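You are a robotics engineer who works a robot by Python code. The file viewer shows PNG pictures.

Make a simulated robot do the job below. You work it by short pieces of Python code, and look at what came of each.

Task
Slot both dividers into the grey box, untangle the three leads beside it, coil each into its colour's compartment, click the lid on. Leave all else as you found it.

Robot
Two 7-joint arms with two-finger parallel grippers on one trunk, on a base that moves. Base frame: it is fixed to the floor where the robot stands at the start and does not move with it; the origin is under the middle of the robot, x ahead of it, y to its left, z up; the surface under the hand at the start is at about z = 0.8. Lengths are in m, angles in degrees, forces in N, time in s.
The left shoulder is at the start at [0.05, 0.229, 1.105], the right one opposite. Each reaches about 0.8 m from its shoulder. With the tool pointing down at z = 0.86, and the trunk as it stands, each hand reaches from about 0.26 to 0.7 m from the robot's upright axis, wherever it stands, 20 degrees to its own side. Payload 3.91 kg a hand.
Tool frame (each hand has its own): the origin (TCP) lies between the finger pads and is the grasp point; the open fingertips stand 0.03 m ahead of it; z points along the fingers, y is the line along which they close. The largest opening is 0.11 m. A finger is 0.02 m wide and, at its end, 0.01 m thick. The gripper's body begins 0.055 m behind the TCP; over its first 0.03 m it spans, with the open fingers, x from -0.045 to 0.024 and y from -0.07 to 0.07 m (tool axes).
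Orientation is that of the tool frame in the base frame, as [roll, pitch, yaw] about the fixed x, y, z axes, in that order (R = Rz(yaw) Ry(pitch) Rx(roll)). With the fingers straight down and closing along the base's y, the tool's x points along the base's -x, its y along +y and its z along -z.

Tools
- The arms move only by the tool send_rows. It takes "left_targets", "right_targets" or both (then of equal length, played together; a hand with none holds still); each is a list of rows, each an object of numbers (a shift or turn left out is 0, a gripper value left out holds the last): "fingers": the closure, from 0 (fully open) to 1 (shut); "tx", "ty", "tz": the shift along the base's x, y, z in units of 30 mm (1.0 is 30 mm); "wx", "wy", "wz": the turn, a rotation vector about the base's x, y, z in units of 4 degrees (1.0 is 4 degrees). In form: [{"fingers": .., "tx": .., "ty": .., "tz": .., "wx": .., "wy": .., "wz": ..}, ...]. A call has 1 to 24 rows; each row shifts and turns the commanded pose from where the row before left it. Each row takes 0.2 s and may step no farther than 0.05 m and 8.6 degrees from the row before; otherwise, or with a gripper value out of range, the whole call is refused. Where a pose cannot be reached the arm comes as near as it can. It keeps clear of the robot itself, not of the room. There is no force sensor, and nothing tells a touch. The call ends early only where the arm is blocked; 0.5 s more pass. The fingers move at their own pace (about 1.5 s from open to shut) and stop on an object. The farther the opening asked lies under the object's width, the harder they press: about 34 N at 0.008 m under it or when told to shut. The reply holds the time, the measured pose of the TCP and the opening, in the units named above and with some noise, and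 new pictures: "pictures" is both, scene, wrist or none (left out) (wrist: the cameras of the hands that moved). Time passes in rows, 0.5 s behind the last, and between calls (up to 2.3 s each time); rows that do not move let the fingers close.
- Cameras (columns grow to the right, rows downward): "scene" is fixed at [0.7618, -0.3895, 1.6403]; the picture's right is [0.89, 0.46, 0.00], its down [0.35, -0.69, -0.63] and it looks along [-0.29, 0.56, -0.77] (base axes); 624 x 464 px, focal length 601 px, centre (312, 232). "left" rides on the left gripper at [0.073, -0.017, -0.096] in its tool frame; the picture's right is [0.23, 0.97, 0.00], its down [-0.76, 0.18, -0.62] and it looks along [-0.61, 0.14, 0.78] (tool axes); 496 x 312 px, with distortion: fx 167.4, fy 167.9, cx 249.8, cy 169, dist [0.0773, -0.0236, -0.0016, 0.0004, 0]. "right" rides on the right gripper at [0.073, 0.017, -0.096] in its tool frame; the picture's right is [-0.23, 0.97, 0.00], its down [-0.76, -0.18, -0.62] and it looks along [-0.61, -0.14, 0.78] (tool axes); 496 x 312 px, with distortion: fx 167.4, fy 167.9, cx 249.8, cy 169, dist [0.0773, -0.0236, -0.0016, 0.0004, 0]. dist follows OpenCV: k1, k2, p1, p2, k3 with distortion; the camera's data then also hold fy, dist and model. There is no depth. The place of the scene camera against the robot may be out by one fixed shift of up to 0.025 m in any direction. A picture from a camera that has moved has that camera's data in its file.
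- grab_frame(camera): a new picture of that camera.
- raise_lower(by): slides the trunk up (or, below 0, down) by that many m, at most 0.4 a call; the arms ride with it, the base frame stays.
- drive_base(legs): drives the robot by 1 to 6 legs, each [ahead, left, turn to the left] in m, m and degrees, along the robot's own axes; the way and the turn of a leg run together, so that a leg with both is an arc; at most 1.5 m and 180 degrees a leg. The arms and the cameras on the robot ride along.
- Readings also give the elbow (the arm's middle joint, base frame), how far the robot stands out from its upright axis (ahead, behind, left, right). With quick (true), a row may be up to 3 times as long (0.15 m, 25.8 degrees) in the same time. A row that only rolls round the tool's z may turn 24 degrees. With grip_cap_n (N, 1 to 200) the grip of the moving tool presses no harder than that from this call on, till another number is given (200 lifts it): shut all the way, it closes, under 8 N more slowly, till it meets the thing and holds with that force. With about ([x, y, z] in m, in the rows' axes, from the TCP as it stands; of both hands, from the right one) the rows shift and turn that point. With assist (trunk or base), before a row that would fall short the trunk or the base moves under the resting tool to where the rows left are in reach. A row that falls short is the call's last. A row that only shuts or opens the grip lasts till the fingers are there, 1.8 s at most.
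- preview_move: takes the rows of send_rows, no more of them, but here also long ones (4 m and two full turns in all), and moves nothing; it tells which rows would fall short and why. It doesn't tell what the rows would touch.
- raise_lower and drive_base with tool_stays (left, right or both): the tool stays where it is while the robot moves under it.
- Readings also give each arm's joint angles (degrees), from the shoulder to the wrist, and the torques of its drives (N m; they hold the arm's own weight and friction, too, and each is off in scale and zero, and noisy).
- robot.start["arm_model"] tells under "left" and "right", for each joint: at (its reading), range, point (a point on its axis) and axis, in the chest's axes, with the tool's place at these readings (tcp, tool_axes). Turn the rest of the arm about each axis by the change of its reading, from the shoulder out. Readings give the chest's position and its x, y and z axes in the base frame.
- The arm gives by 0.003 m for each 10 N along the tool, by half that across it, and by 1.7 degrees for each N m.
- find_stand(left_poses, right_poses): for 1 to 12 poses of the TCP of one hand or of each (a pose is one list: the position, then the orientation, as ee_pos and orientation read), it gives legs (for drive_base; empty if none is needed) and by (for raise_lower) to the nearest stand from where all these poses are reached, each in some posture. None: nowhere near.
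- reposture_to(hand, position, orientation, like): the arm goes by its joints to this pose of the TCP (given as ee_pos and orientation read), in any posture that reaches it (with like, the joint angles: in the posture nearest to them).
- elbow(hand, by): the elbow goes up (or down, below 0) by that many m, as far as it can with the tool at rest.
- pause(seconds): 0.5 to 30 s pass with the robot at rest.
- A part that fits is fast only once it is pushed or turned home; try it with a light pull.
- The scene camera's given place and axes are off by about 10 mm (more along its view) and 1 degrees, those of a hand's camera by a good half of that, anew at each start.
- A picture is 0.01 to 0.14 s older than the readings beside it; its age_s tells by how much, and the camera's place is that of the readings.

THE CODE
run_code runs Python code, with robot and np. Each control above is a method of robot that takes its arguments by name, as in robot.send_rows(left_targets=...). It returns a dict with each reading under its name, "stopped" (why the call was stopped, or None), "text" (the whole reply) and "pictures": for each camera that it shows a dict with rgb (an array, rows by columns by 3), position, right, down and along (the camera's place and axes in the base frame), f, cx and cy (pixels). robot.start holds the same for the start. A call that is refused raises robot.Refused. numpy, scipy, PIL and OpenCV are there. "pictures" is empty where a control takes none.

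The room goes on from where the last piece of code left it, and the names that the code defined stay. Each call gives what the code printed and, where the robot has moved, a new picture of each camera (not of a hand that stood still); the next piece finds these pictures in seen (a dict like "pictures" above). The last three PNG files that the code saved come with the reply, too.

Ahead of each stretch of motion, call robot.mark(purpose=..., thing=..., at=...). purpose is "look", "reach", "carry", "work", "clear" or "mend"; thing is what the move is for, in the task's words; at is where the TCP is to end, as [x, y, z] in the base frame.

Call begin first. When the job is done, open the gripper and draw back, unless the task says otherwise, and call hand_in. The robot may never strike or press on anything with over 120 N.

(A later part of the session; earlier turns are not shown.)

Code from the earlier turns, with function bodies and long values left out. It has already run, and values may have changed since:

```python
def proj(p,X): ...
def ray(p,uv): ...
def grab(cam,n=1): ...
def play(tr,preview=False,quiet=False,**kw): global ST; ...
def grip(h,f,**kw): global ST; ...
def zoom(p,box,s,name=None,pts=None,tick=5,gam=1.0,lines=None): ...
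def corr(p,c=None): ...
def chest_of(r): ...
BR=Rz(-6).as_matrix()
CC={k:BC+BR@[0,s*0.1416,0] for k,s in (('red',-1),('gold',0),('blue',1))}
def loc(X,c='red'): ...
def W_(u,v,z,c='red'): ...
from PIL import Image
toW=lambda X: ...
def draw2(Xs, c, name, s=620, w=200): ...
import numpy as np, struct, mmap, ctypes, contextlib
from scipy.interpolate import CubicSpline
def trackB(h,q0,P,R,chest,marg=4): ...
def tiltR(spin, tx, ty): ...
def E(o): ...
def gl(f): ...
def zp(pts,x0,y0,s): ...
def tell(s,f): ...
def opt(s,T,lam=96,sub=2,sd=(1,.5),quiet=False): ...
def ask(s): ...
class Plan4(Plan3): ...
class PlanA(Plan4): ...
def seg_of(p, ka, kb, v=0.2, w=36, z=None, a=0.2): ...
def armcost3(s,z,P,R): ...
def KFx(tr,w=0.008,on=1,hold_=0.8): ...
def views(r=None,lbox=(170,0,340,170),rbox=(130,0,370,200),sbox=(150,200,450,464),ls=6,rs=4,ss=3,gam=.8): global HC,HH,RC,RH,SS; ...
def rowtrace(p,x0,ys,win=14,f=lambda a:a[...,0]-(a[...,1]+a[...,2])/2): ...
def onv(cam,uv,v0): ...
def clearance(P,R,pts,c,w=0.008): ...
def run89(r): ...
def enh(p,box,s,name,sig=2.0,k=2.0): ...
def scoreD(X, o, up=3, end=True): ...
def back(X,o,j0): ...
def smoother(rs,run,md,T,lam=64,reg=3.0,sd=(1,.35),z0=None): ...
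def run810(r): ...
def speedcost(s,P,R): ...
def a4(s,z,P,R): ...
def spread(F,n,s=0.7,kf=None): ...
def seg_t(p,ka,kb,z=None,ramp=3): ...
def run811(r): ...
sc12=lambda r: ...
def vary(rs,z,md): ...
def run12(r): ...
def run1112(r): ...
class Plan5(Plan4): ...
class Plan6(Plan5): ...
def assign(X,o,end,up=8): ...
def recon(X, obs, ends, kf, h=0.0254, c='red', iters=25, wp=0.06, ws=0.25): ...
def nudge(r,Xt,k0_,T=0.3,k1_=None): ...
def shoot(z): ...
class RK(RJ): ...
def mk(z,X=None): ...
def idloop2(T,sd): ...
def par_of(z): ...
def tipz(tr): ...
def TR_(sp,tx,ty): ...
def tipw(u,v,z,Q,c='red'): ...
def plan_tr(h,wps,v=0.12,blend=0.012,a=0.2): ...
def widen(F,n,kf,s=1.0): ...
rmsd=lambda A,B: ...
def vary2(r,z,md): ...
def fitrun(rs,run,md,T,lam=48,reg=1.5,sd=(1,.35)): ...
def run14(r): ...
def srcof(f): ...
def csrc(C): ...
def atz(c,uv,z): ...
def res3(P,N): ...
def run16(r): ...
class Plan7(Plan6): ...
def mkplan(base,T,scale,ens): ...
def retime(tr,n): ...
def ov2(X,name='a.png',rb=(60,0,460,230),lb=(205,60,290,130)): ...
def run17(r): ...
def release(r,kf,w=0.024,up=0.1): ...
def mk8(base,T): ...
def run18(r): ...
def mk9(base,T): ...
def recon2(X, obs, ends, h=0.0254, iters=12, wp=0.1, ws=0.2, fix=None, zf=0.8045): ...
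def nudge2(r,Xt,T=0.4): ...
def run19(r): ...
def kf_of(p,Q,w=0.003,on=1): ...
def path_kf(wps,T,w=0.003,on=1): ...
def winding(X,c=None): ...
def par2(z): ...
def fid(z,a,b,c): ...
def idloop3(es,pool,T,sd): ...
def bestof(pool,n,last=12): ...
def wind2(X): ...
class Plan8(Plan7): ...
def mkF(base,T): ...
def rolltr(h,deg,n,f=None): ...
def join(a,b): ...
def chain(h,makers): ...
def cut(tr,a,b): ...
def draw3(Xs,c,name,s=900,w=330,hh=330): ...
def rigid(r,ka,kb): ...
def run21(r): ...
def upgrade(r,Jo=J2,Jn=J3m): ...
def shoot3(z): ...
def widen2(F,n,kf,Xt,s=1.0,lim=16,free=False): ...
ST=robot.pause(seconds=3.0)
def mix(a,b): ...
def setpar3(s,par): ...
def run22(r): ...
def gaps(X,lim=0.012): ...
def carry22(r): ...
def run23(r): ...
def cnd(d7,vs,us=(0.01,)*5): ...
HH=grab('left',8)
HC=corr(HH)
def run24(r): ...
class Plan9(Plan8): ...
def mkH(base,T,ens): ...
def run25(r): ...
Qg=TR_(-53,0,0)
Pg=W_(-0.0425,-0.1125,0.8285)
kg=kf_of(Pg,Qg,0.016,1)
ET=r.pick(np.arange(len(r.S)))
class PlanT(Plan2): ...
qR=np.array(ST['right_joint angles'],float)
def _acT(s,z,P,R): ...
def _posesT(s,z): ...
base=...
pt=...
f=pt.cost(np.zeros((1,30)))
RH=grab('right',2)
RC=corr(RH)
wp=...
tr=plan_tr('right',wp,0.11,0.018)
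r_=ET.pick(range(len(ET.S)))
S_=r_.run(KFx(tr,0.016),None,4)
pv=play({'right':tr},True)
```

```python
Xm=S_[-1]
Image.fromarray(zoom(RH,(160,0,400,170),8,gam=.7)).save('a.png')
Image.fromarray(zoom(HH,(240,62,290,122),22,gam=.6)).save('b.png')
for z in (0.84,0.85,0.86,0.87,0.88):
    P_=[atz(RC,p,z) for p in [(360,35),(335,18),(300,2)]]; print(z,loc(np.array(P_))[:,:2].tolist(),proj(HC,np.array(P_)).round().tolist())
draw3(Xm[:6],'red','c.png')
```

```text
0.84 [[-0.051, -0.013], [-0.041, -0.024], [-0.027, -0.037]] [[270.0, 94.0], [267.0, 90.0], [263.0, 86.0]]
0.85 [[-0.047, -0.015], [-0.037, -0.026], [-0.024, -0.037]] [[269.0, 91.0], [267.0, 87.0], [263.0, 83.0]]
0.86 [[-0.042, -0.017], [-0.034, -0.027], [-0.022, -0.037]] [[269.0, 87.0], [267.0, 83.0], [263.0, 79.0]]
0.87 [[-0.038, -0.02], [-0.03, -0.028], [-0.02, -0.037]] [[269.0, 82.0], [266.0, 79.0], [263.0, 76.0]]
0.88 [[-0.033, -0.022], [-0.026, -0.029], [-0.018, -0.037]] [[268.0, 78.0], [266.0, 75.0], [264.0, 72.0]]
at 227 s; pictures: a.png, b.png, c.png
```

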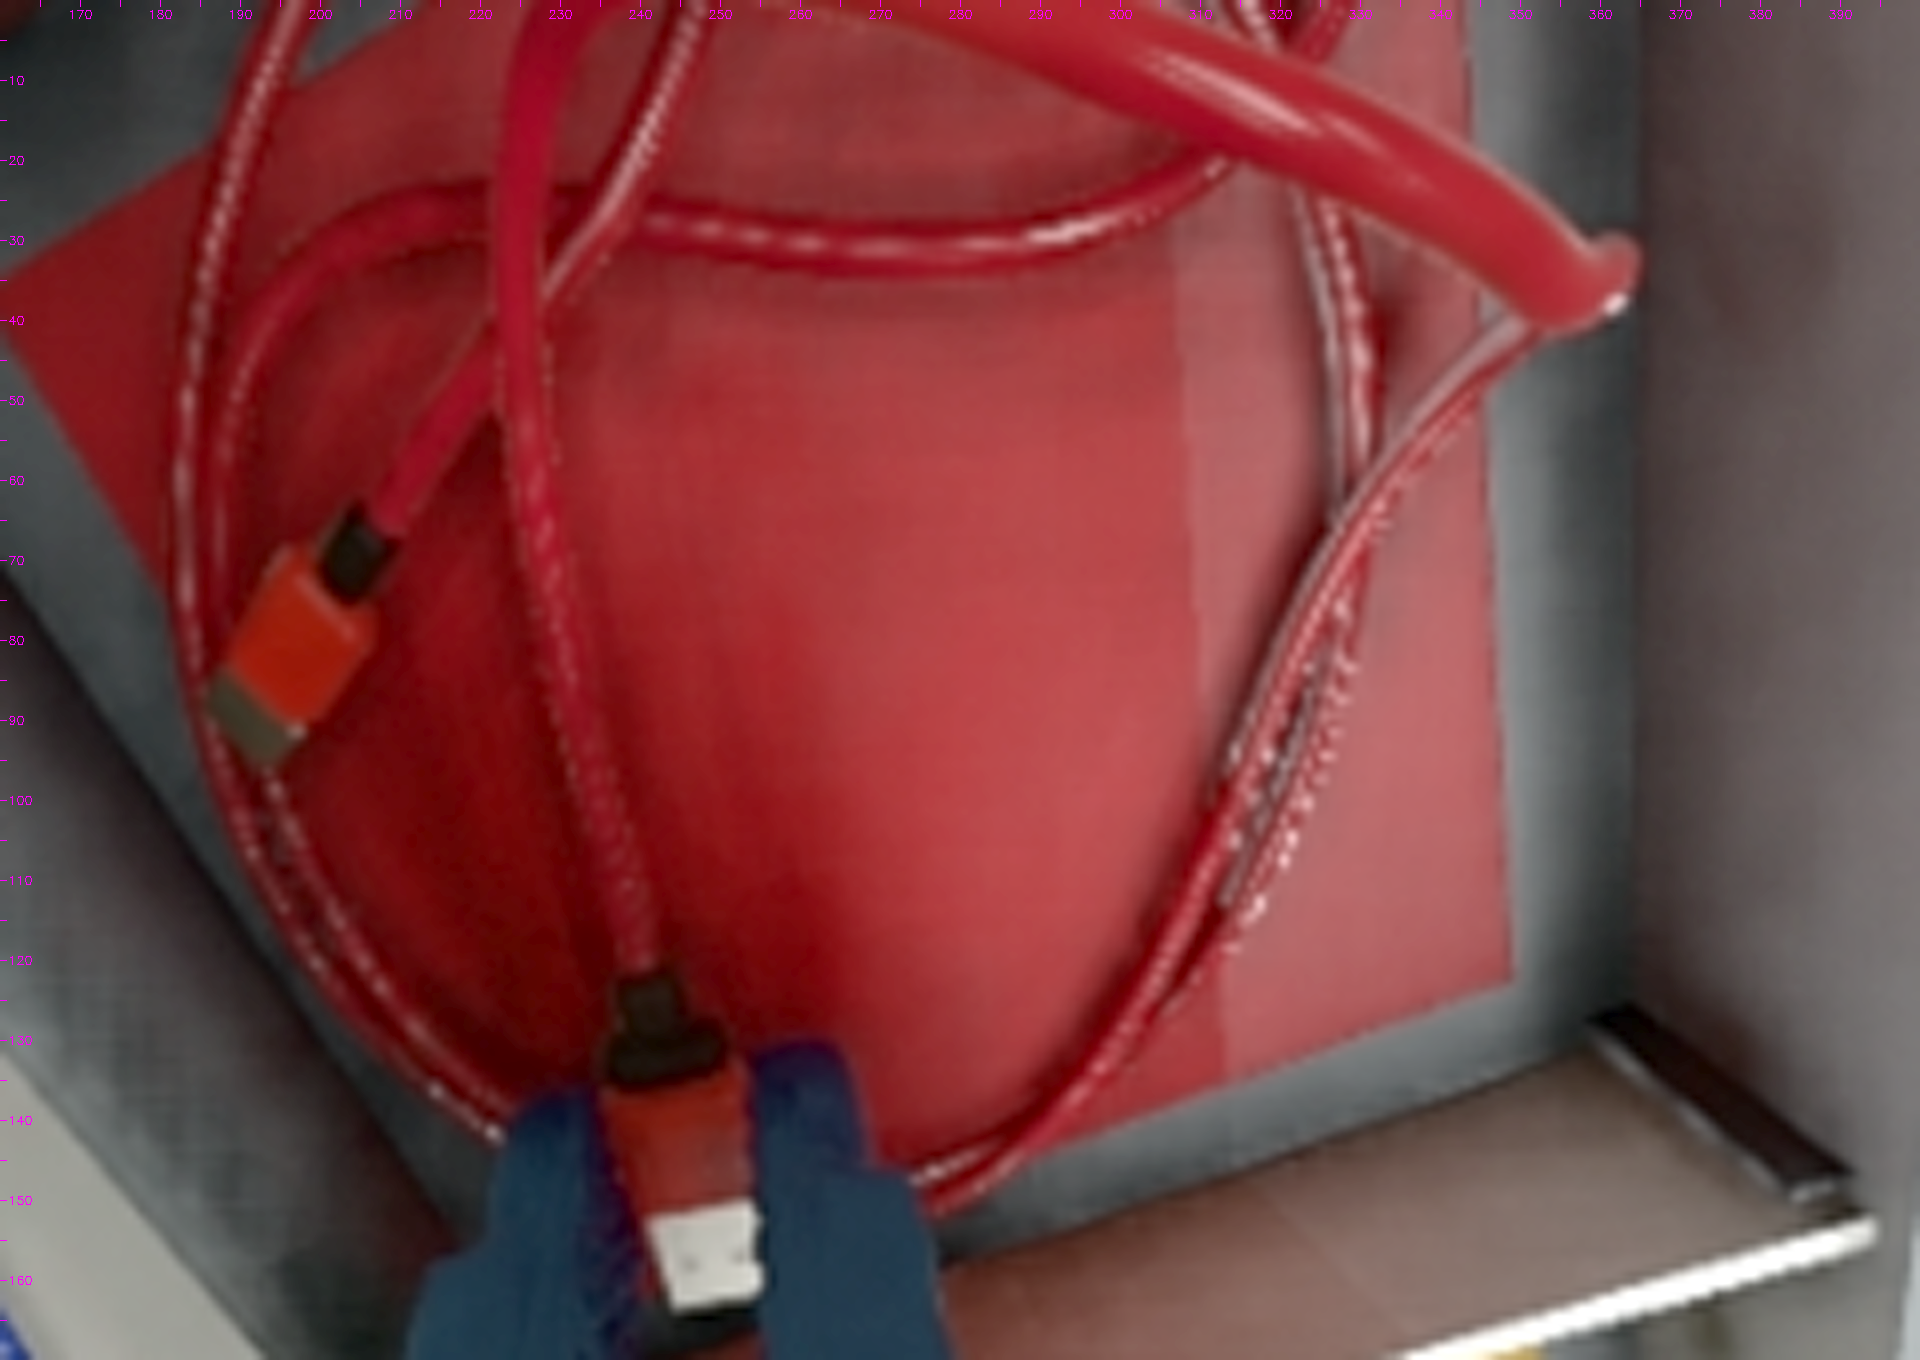

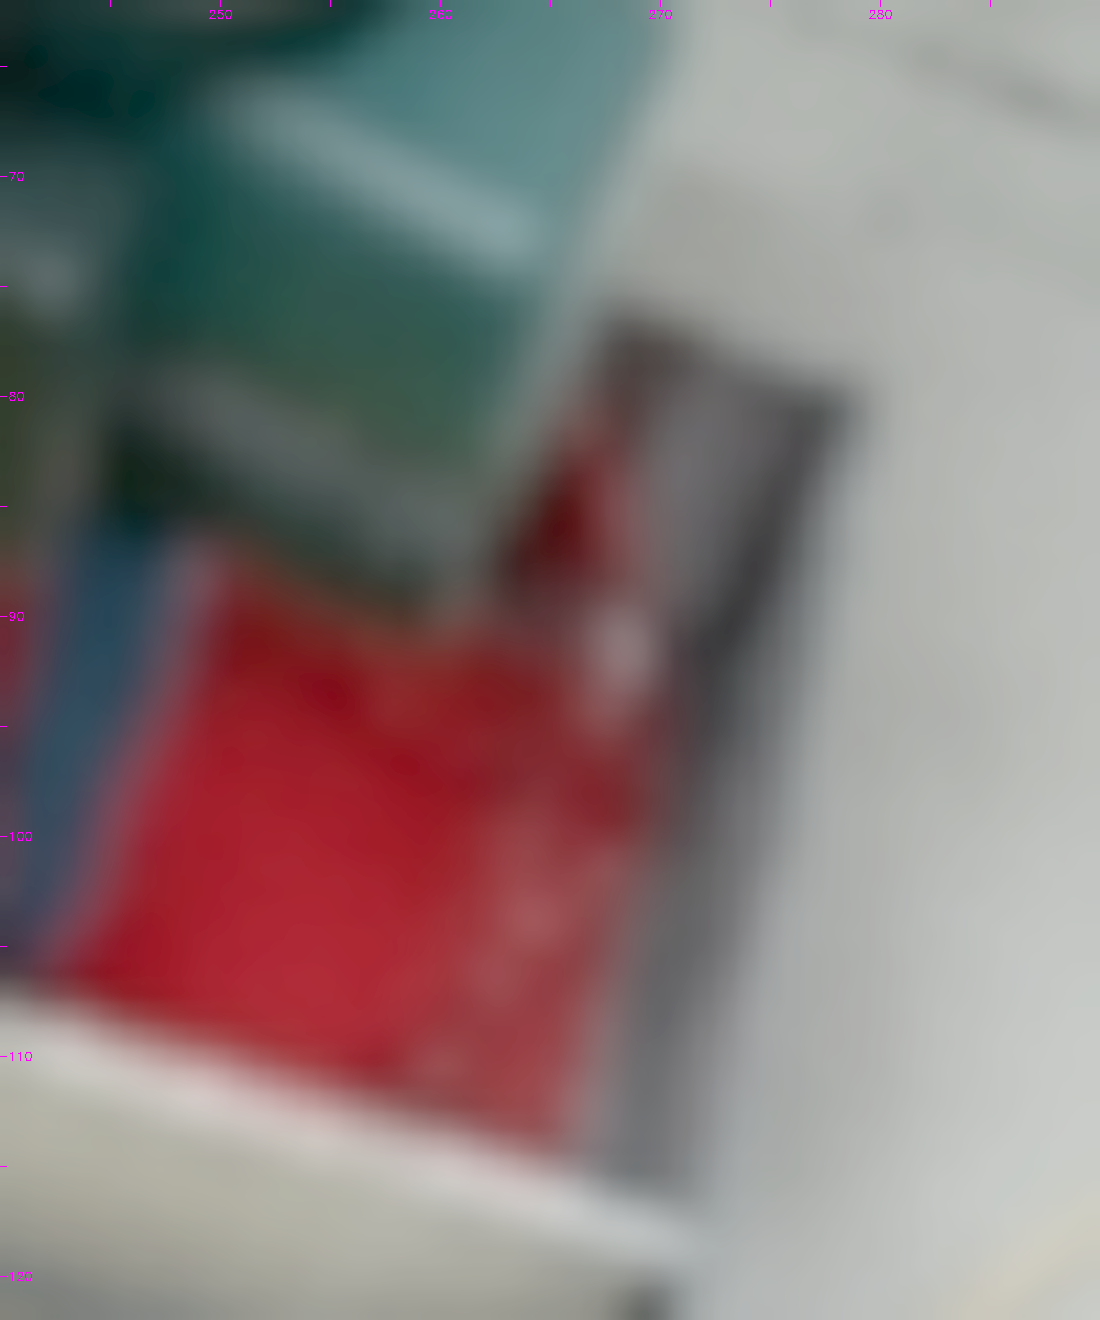

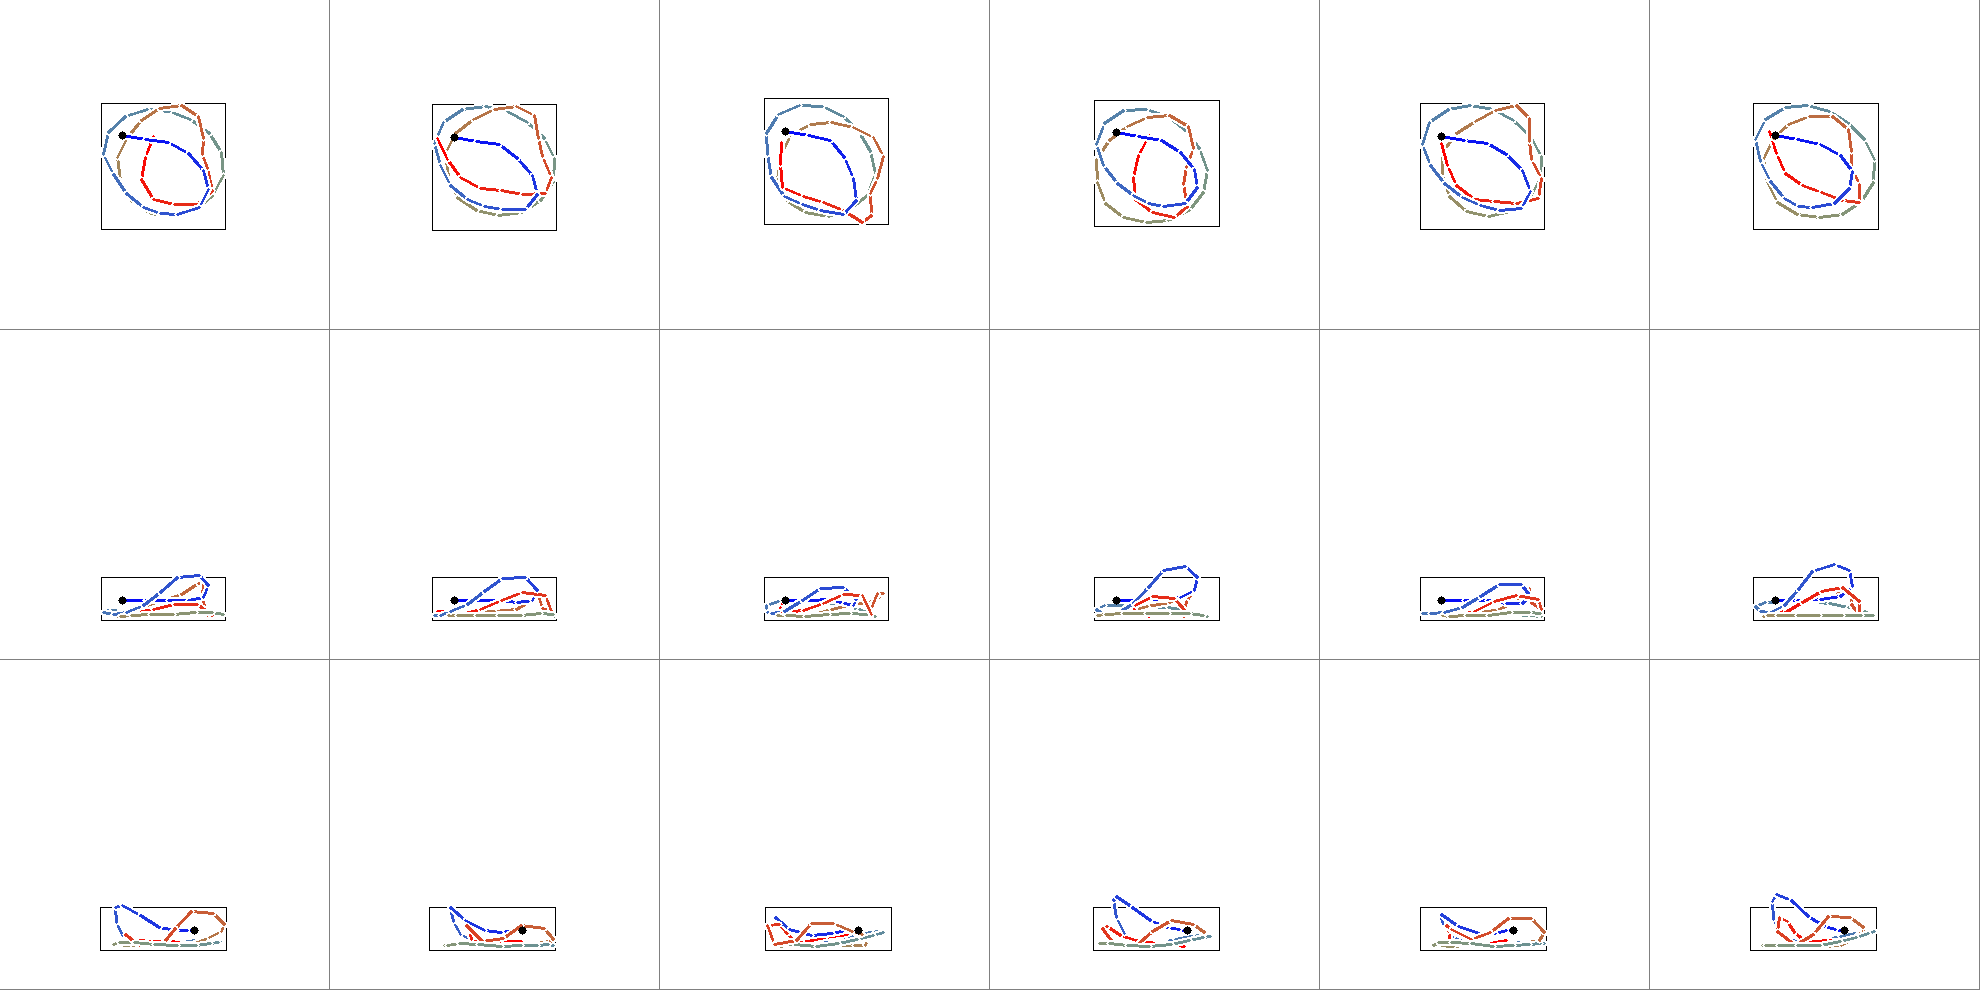

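```python
kf=KFx(tr,0.016)[-1]
# models that match the seen arch
F=widen(ET,160,kg,1.0); S_=F.run(KFx(tr,0.016))
obsR=[(292,140),(305,120),(317,90),(330,62),(345,45),(362,33),(352,33),(335,18),(300,2)]; obsR2=[(229,2),(224,30),(226,60),(232,90),(240,120)]
def d2(X,cam,uv,js):
    D=ray(cam,np.array(uv,float)); u=np.linspace(js[0],js[1],80); Xd=CubicSpline(np.arange(X.shape[-2]),X,axis=-2)(u); rr=toW(Xd)-cam['position']
    return np.linalg.norm(np.cross(rr[:,:,None],D[None,None]),axis=-1).min(1)
X=F.X; e=np.sqrt((np.c_[d2(X,RC,obsR+obsR2,(28,42)),d2(X,HC,[(268.5,92),(268,86),(266.5,80.5)],(32,38))]**2).mean(1))*1000
top=X[:,30:,2].max(1); o=np.argsort(e+300*np.maximum(0,0.864-top))[:16]; print(e[o].round(1),top[o].round(3))
ET2=F.pick(o); draw3(ET2.X[:6],'red','a.png')
st=np.array([0.031,0.030,0.849,74,0,0])
base=np.array([[0.028,0.033,0.847,85,0,0],[0.02,0.036,0.843,100,0,0]],float)
pt=PlanT(ET2,'red','right',st,qR,base,2.4,np.array([.012,.008,.006,18,10,10]),None,True)
pt.sched=[(7,0)]; pt.wi=0.2; pt.free=True; pt.mask=np.r_[np.zeros(20),np.ones(23)]; pt.ww=0.5; pt.wmin=2.5
r0=release(ET2,kf); print('just release',r0.X[:,28:,2].max(1).round(3))
pt.opt(40,64,3); print(pt.knots(pt.es.m[None])[0].round(3), pt.S[-1,0,:,28:,2].max(1).round(3)); draw3(pt.S[-1,0,:6],'red','b.png')
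```

```text
[4.8 5.6 6.1 6.4 6.5 6.  6.1 6.  7.1 5.6 7.4 8.  8.  8.  6.8 6.9] [0.873 0.863 0.863 0.871 0.869 0.862 0.861 0.861 0.882 0.859 0.868 0.87  0.865 0.867 0.86  0.859]
just release [0.862 0.861 0.863 0.855 0.856 0.859 0.865 0.86  0.873 0.86  0.861 0.867 0.855 0.86  0.86  0.859]
it 26 med 0.43 | mean: 0.38 arm 0.05 [2 1 0 1 0 1 0 1 2 0 2 2 1 0 0 0] [2.8 2.6 2.7 2.9 2.8 2.  2.7 2.7 2.7 2.8]
[[  0.031   0.03    0.849  74.      0.      0.   ]
 [ -0.023   0.031   0.846  92.469   7.448  20.927]
 [  0.021   0.027   0.85  119.031  13.334  22.253]] [0.855 0.828 0.846 0.843 0.847 0.836 0.829 0.848 0.854 0.843 0.85  0.858 0.837 0.844 0.841 0.831]
at 227 s; pictures: a.png, b.png
```

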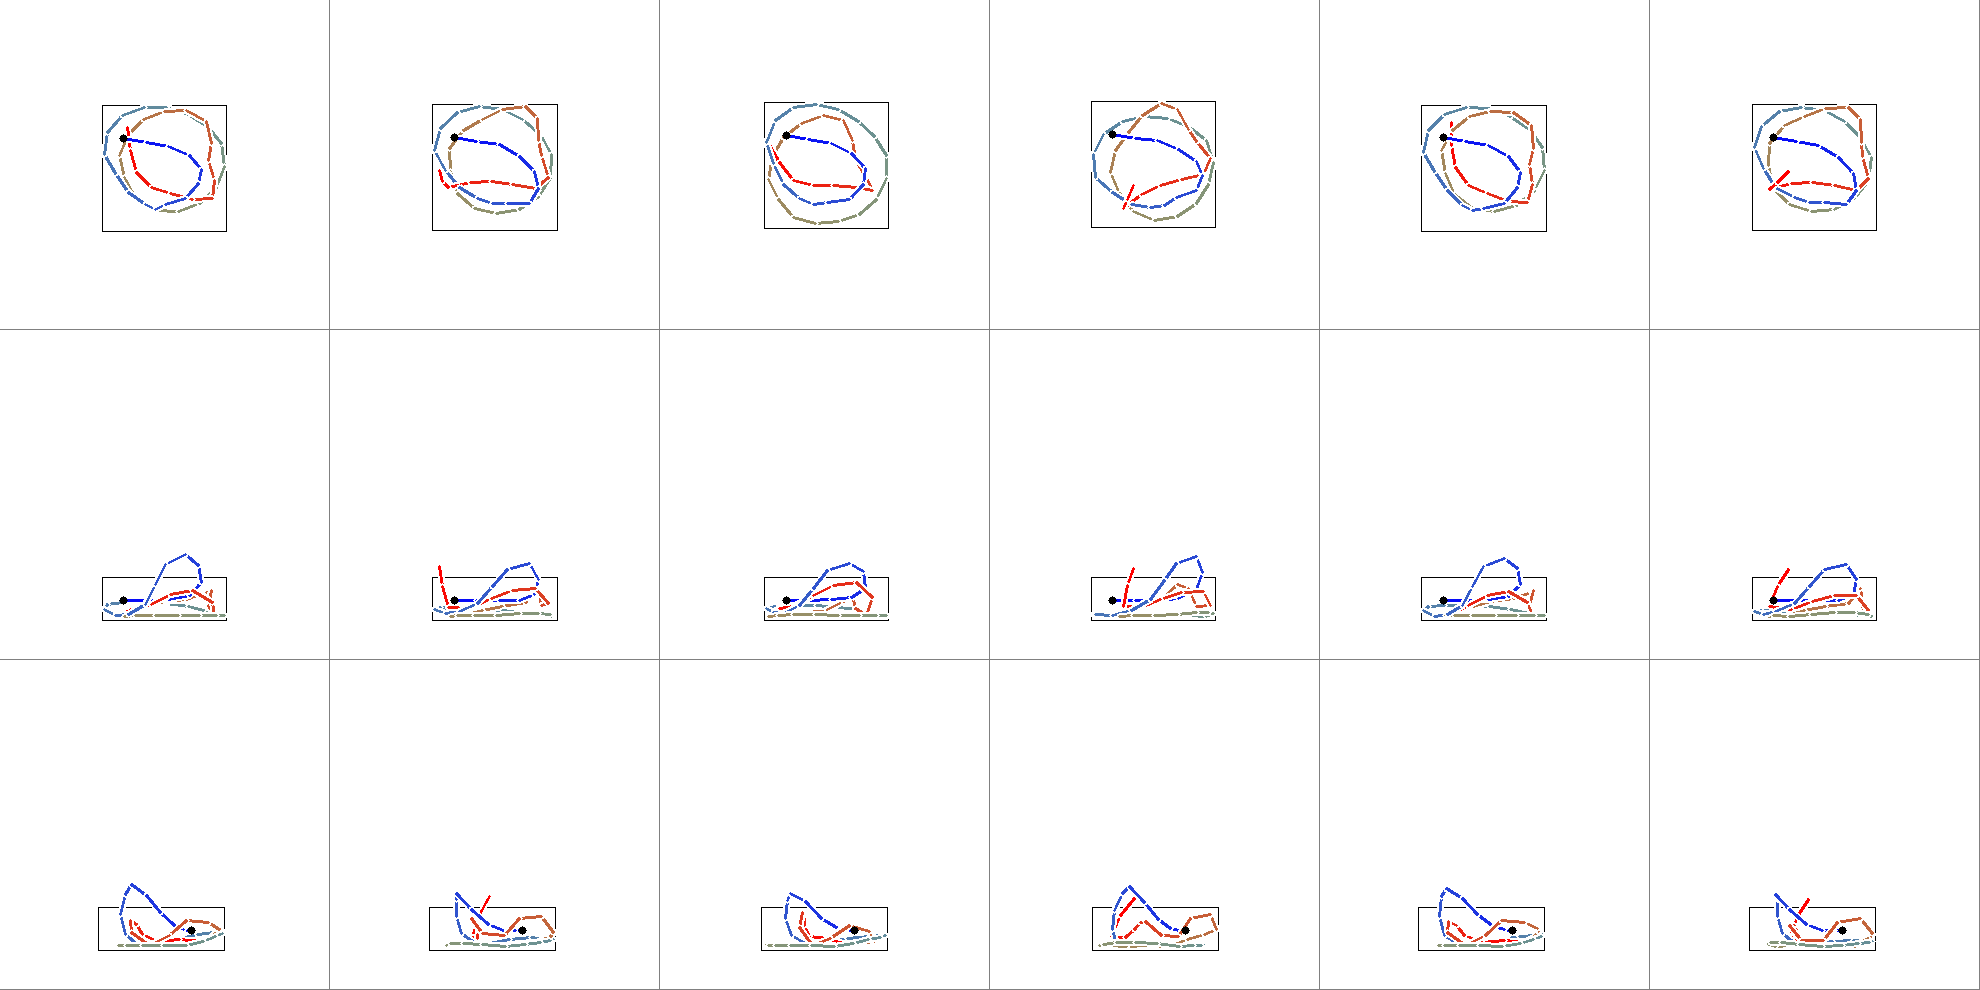

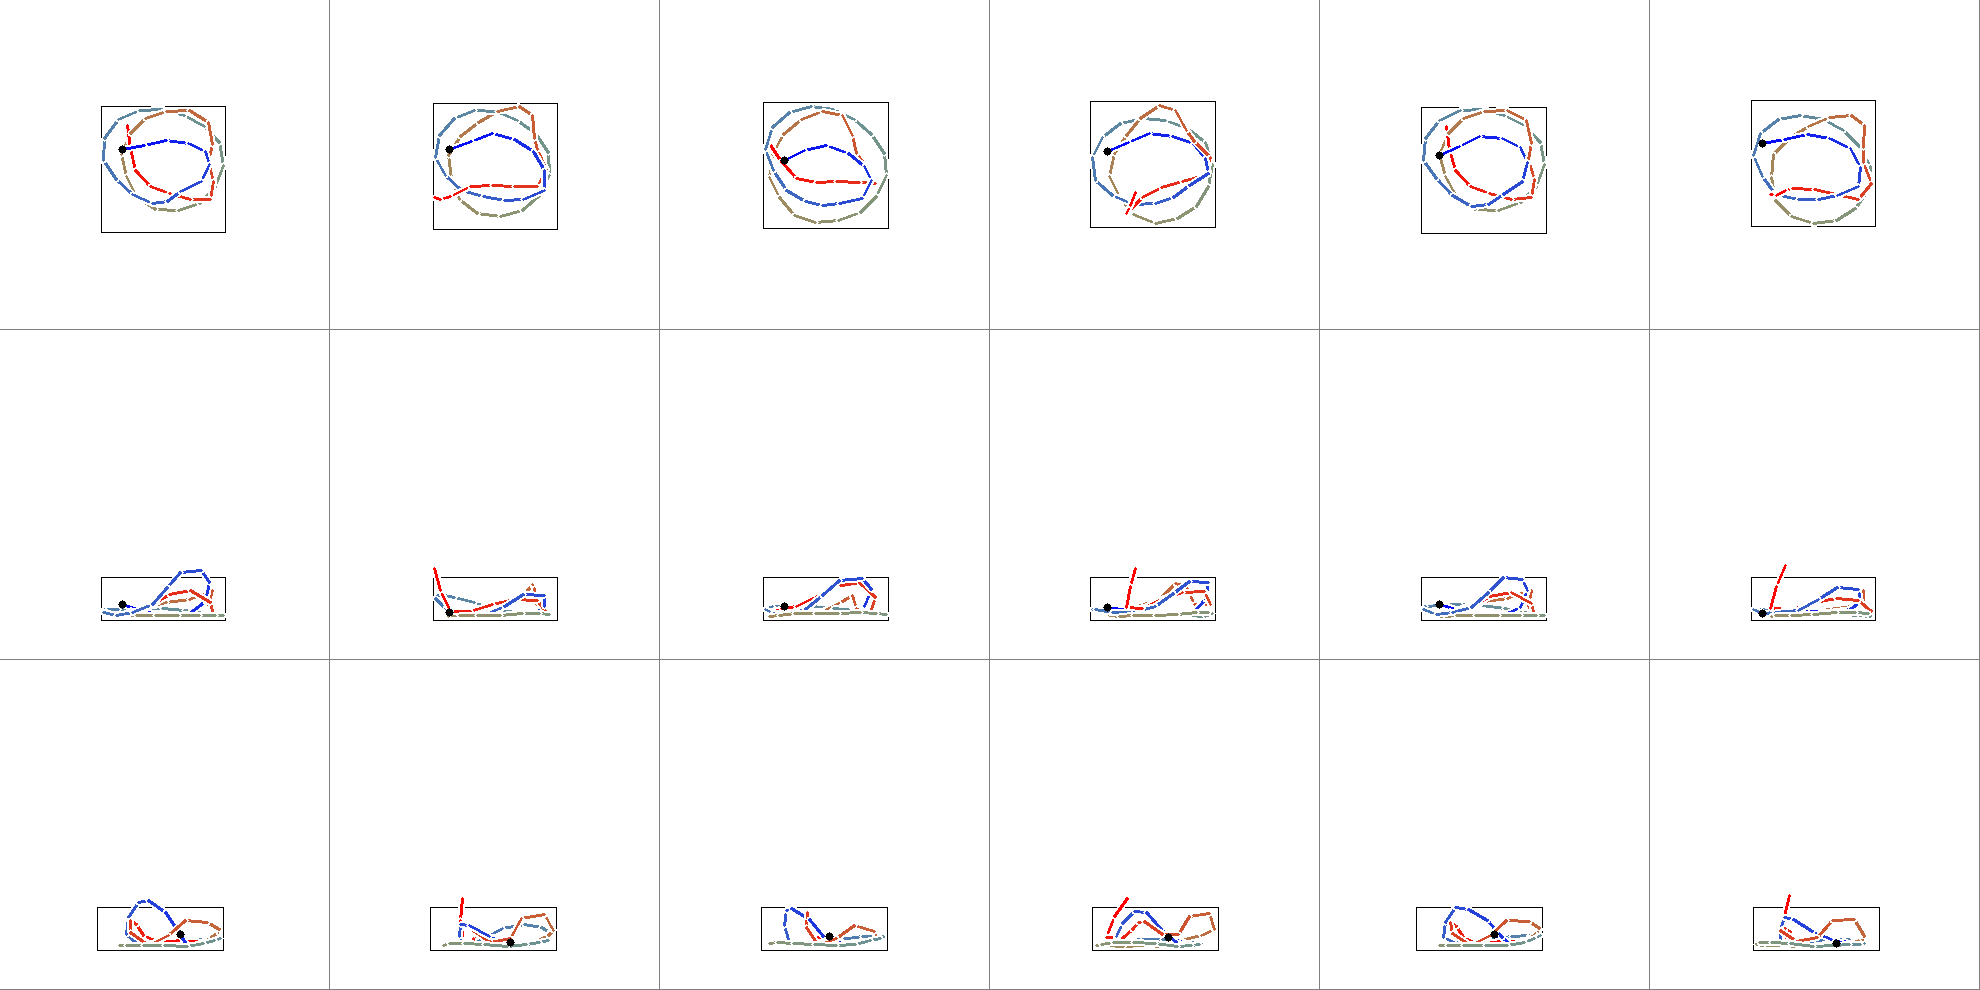

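```python
qR=np.array(ST['right_joint angles'],float); CHS=chest_of(ST)
class PlanU(PlanT):
    def armcost(s,z,P,R):
        c=_acT(s,z,P,R); Q,E_,PT=trackB(s.h,s.q0,P[:,4::4],R[:,4::4],CHS); cl=clearance(P[:,4::4],R[:,4::4],PT,s.c); s.dbg2=(Q,E_,cl)
        return c+150*np.maximum(0,E_-0.002).mean(1)+10*np.maximum(0,-cl[:,-3:]).max(1)
    def leadcost(s,S,r): return PlanT.leadcost(s,S,r)+s.wtop*np.nan_to_num(np.maximum(0,(S[-1][...,2]*(s.mask>0)).max(-1)-0.838),nan=.05)
    wtop=40
base=np.array([[0.0,0.031,0.846,92,7,12],[0.01,0.03,0.846,119,13,18]],float)
pt=PlanU(ET2,'red','right',st,qR,base,2.4,np.array([.012,.008,.005,18,8,8]),None,True)
pt.sched=[(7,0)]; pt.wi=0.05; pt.free=True; pt.mask=np.r_[np.zeros(24),np.ones(19)]; pt.ww=0.5; pt.wmin=2.5
pt.opt(60,64,3); print(pt.knots(pt.es.m[None])[0].round(3), pt.S[-1,0,:,28:,2].max(1).round(3)); draw3(pt.S[-1,0,:6],'red','b.png'); print(pt.dbg2[0][0,-1].round(),pt.dbg2[1].max(),pt.dbg2[2].round(3))
```

```text
it 39 med 0.60 | mean: 0.51 arm 0.05 [1 1 0 1 0 1 0 0 2 0 0 0 1 0 0 0] [2.8 2.8 2.7 2.  2.8 2.1 2.8 2.9 2.8 2.8]
[[  0.031   0.03    0.849  74.      0.      0.   ]
 [ -0.02    0.031   0.858  97.781  15.17   21.395]
 [ -0.029   0.022   0.845 134.174   7.821  20.513]] [0.848 0.825 0.838 0.84  0.839 0.841 0.831 0.836 0.849 0.841 0.845 0.841 0.847 0.844 0.84  0.846]
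[ 59.  29. -90.  75.  76. -49. -95.] 6.90613889072455e-05 [[0.011 0.012 0.013 0.013 0.011 0.009 0.009 0.009 0.009 0.007 0.004 0.002]]
at 227 s; pictures: b.png
```

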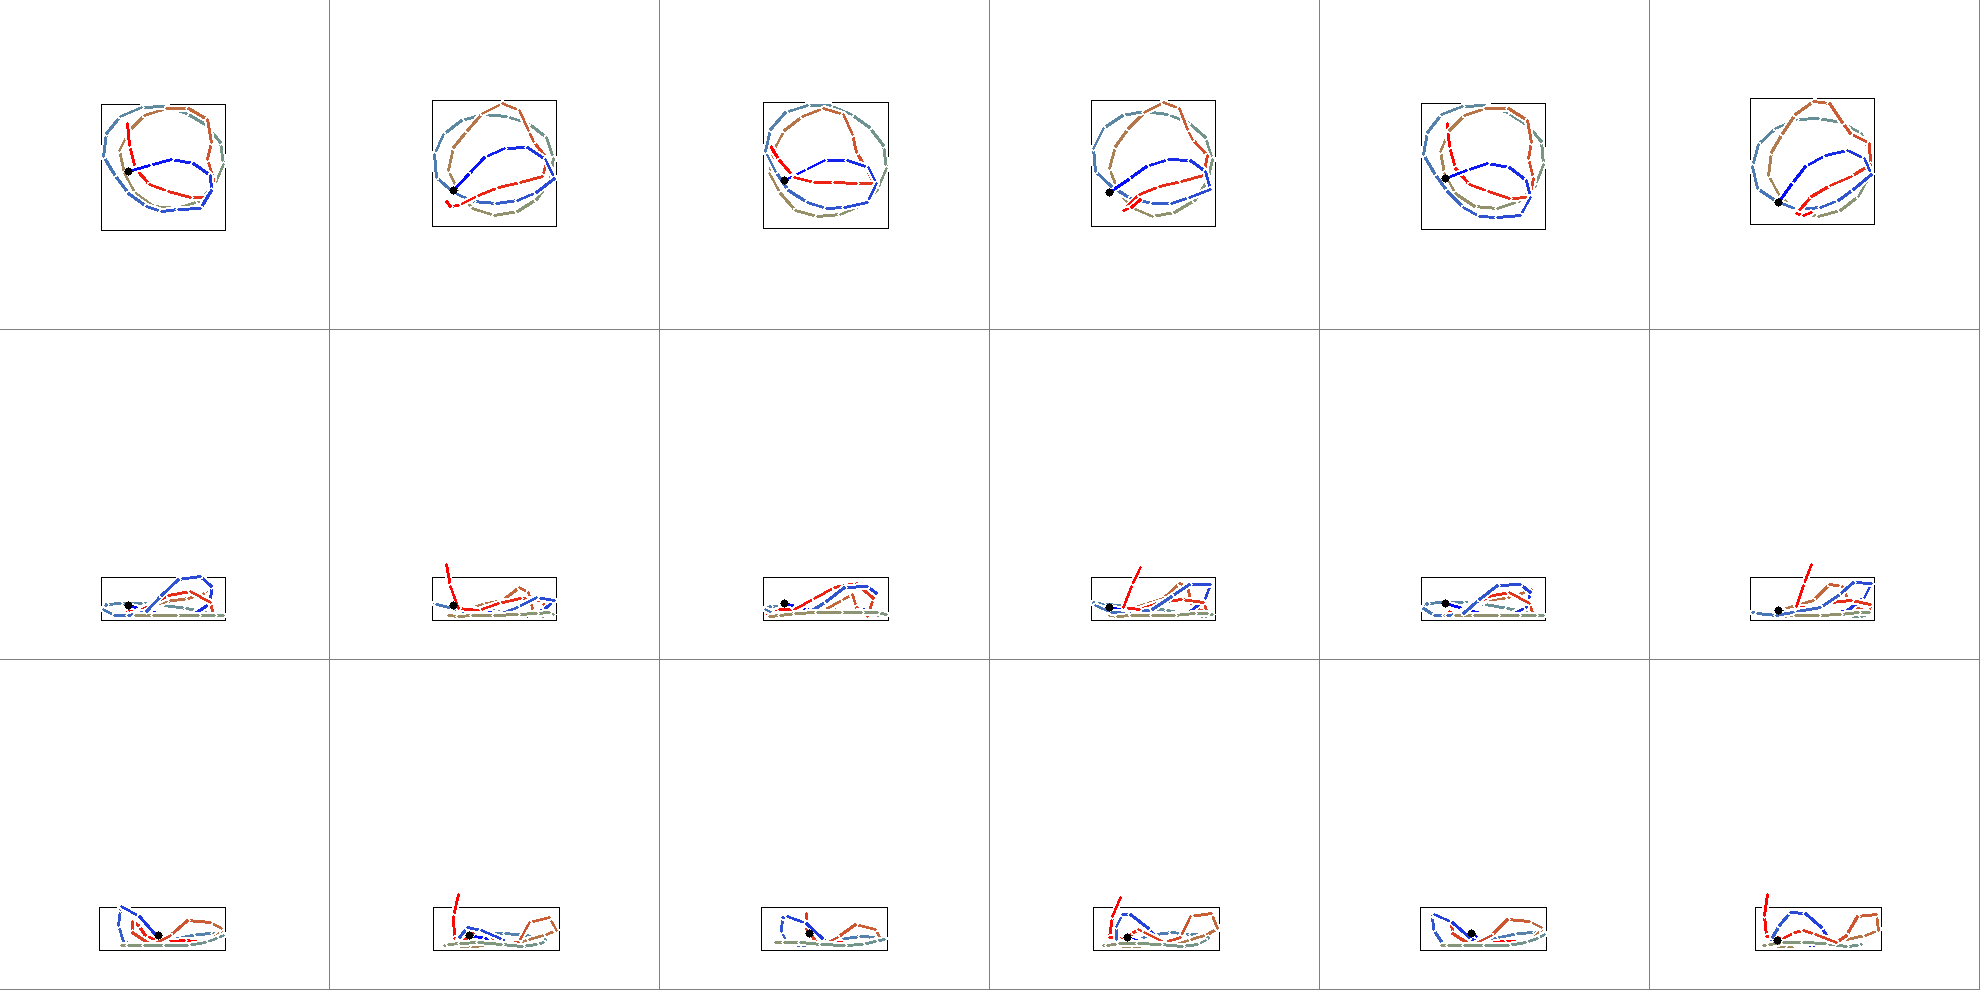

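```python
wp=[(W_(0.005,0.033,0.855),TR_(90,11,15)),(W_(-0.012,0.031,0.855),TR_(106,13,21)),(W_(-0.021,0.024,0.848),TR_(130,8,21))]
tr=plan_tr('right',wp,0.19,0.02); print(len(tr[0])-1)
r_=ET2.pick(range(len(ET2.S))); k_=KFx(tr,0.016); r_.run(k_); print(r_.X[:,28:,2].max(1).round(3), release(r_,k_[-1]).X[:,28:,2].max(1).round(3))
pv=play({'right':tr},True)
if 'every row' in pv['text']:
    robot.mark(purpose='carry',thing='red lead (lay the last turn flat)',at=wp[-1][0].round(3).tolist())
    play({'right':tr})
    views(lbox=(205,50,300,135),rbox=(60,0,460,230),ls=8,rs=3)
```

```text
13
[0.847 0.825 0.836 0.847 0.837 0.828 0.842 0.834 0.854 0.84  0.843 0.847 0.836 0.847 0.838 0.835] [0.85  0.824 0.842 0.851 0.848 0.84  0.844 0.836 0.863 0.837 0.846 0.848 0.845 0.852 0.84  0.843]
13 rows: every row is in reach
t 230.4 stopped None
right [0.694, -0.156, 0.8489] [-159.2, 8.8, -48.4] open 0.015 err mm [ 0.5 -1.2  0.9] deg [0.1 0.1 0. ]
   J [57.9, 28.1, -86.7, 73.1, 75.9, -50.2, -92.8] T [11.66, -0.57, 7.78, 1.28, -0.03, 0.52, 0.1] elb [0.4419, -0.3981, 1.1305]
at 231 s; pictures: scene, right, a.png, b.png
```

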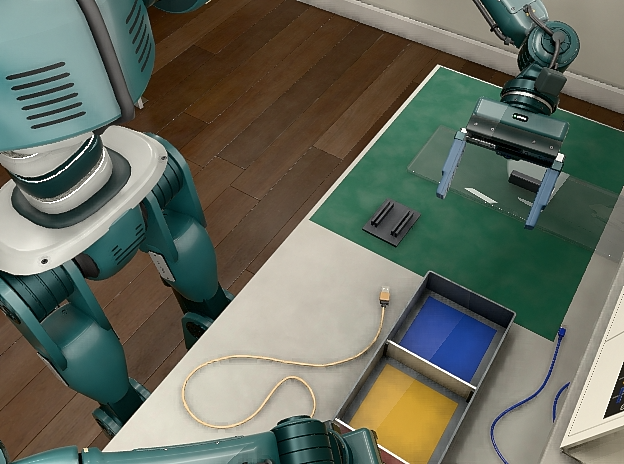

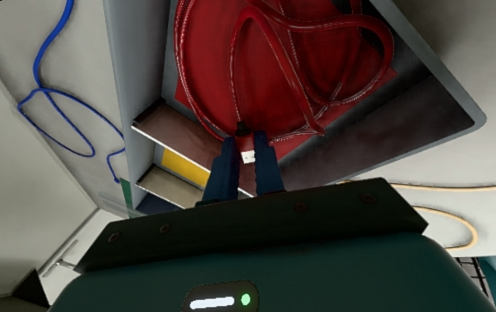

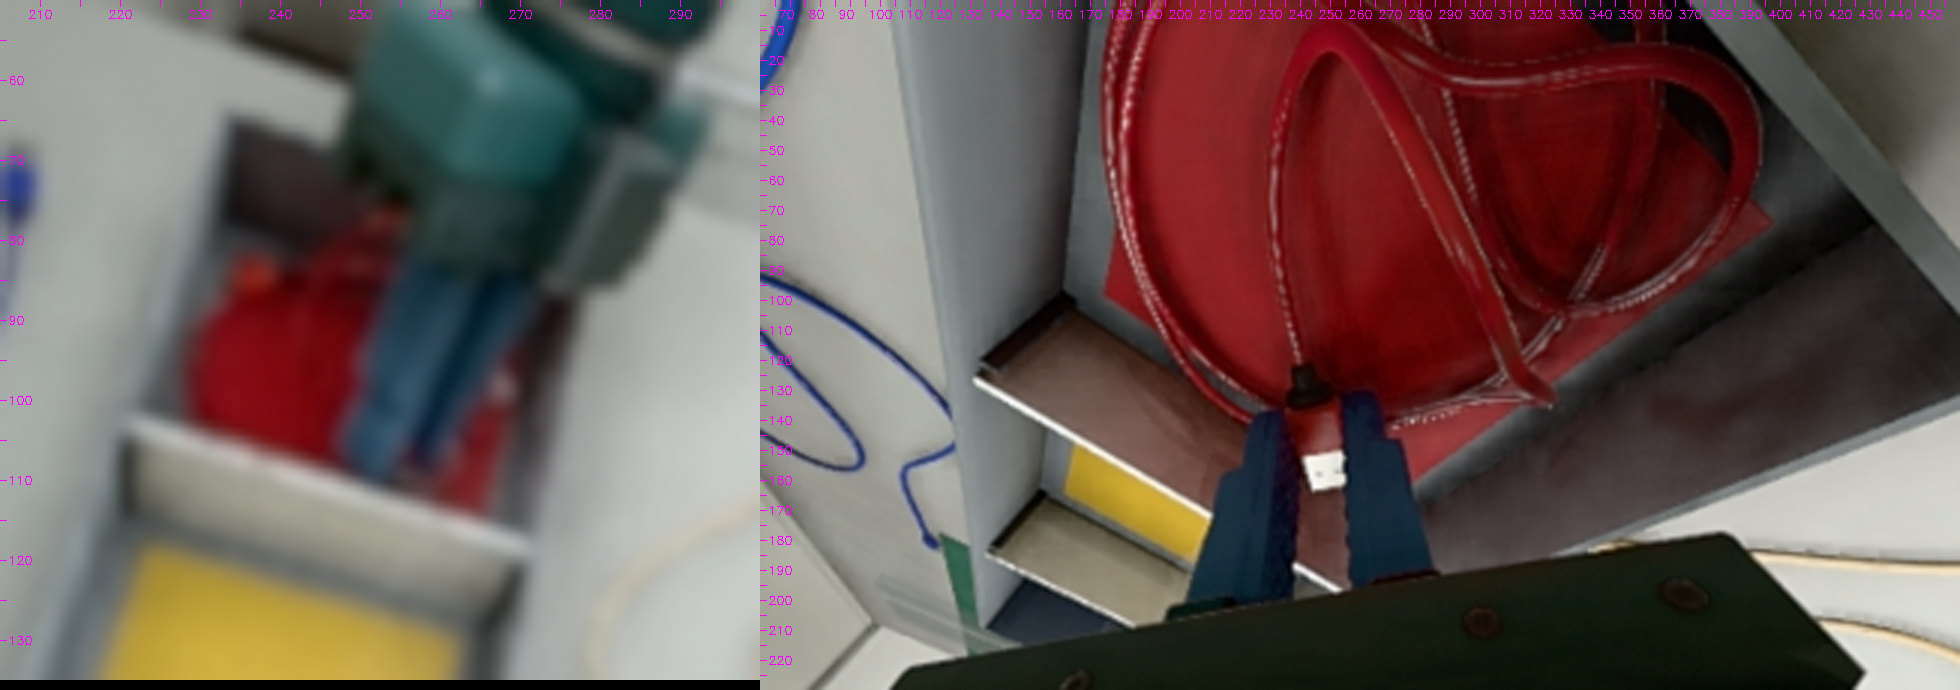

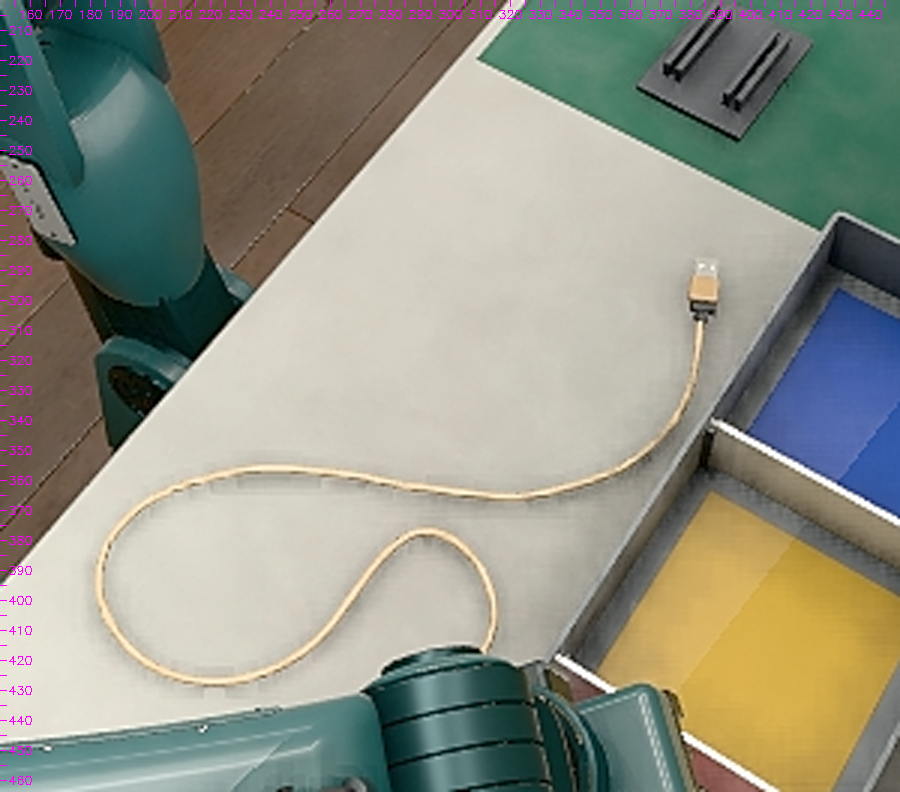

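```python
Image.fromarray(zoom(RH,(170,0,410,170),8,gam=.6)).save('a.png')
Image.fromarray(zoom(HH,(225,62,280,122),22,gam=.6)).save('b.png')
for z in (0.82,0.83,0.84,0.85,0.86,0.87):
    P_=[atz(RC,p,z) for p in [(248,12),(280,60),(305,105),(388,48),(330,24)]]; print(z,loc(np.array(P_))[:,:2].tolist(),proj(HC,np.array(P_)).round().tolist())
def pxw(cam,uv,z,d=0.004):
    p=atz(cam,uv,z); r_=p-cam['position']; r_/=np.linalg.norm(r_); a=np.cross(r_,cam['down']); a/=np.linalg.norm(a); b=np.cross(r_,a)
    return [round(np.linalg.norm(np.diff(proj(cam,np.array([p-v*d/2,p+v*d/2])),axis=0)),1) for v in (a,b)]
print([pxw(RC,(178,40),.806),pxw(RC,(357,35),.806)]); 
for z in (0.82,0.83,0.84,0.85,0.86): print(z,[pxw(RC,p,z) for p in [(248,12),(280,60),(388,48),(330,24)]])
```

```text
0.82 [[0.023, -0.037], [-0.001, -0.032], [-0.029, -0.022], [-0.037, -0.063], [-0.01, -0.055]] [[245.0, 86.0], [253.0, 90.0], [261.0, 95.0], [266.0, 86.0], [257.0, 85.0]]
0.83 [[0.022, -0.041], [-0.0, -0.036], [-0.026, -0.027], [-0.033, -0.064], [-0.009, -0.057]] [[247.0, 82.0], [254.0, 86.0], [261.0, 91.0], [266.0, 83.0], [258.0, 82.0]]
0.84 [[0.02, -0.044], [0.0, -0.039], [-0.023, -0.032], [-0.029, -0.065], [-0.007, -0.058]] [[248.0, 79.0], [254.0, 82.0], [261.0, 86.0], [265.0, 79.0], [258.0, 78.0]]
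0.85 [[0.018, -0.047], [0.001, -0.043], [-0.019, -0.036], [-0.025, -0.065], [-0.006, -0.06]] [[250.0, 75.0], [255.0, 78.0], [261.0, 82.0], [265.0, 75.0], [258.0, 75.0]]
0.86 [[0.016, -0.051], [0.001, -0.047], [-0.016, -0.041], [-0.021, -0.066], [-0.004, -0.061]] [[251.0, 71.0], [256.0, 74.0], [262.0, 77.0], [265.0, 72.0], [259.0, 71.0]]
0.87 [[0.014, -0.054], [0.002, -0.051], [-0.013, -0.046], [-0.017, -0.067], [-0.003, -0.063]] [[253.0, 67.0], [257.0, 69.0], [262.0, 72.0], [264.0, 68.0], [259.0, 67.0]]
[[np.float64(7.0), np.float64(7.7)], [np.float64(10.3), np.float64(10.0)]]
0.82 [[np.float64(8.5), np.float64(12.2)], [np.float64(7.6), np.float64(9.2)], [np.float64(12.8), np.float64(10.6)], [np.float64(10.8), np.float64(12.0)]]
0.83 [[np.float64(9.4), np.float64(13.5)], [np.float64(8.4), np.float64(10.1)], [np.float64(14.1), np.float64(11.8)], [np.float64(12.0), np.float64(13.3)]]
0.84 [[np.float64(10.5), np.float64(15.1)], [np.float64(9.4), np.float64(11.4)], [np.float64(15.8), np.float64(13.2)], [np.float64(13.4), np.float64(14.8)]]
0.85 [[np.float64(12.0), np.float64(17.1)], [np.float64(10.7), np.float64(12.9)], [np.float64(17.9), np.float64(15.0)], [np.float64(15.2), np.float64(16.9)]]
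0.86 [[np.float64(13.8), np.float64(19.8)], [np.float64(12.4), np.float64(14.9)], [np.float64(20.8), np.float64(17.3)], [np.float64(17.6), np.float64(19.5)]]
at 231 s; pictures: a.png, b.png
```

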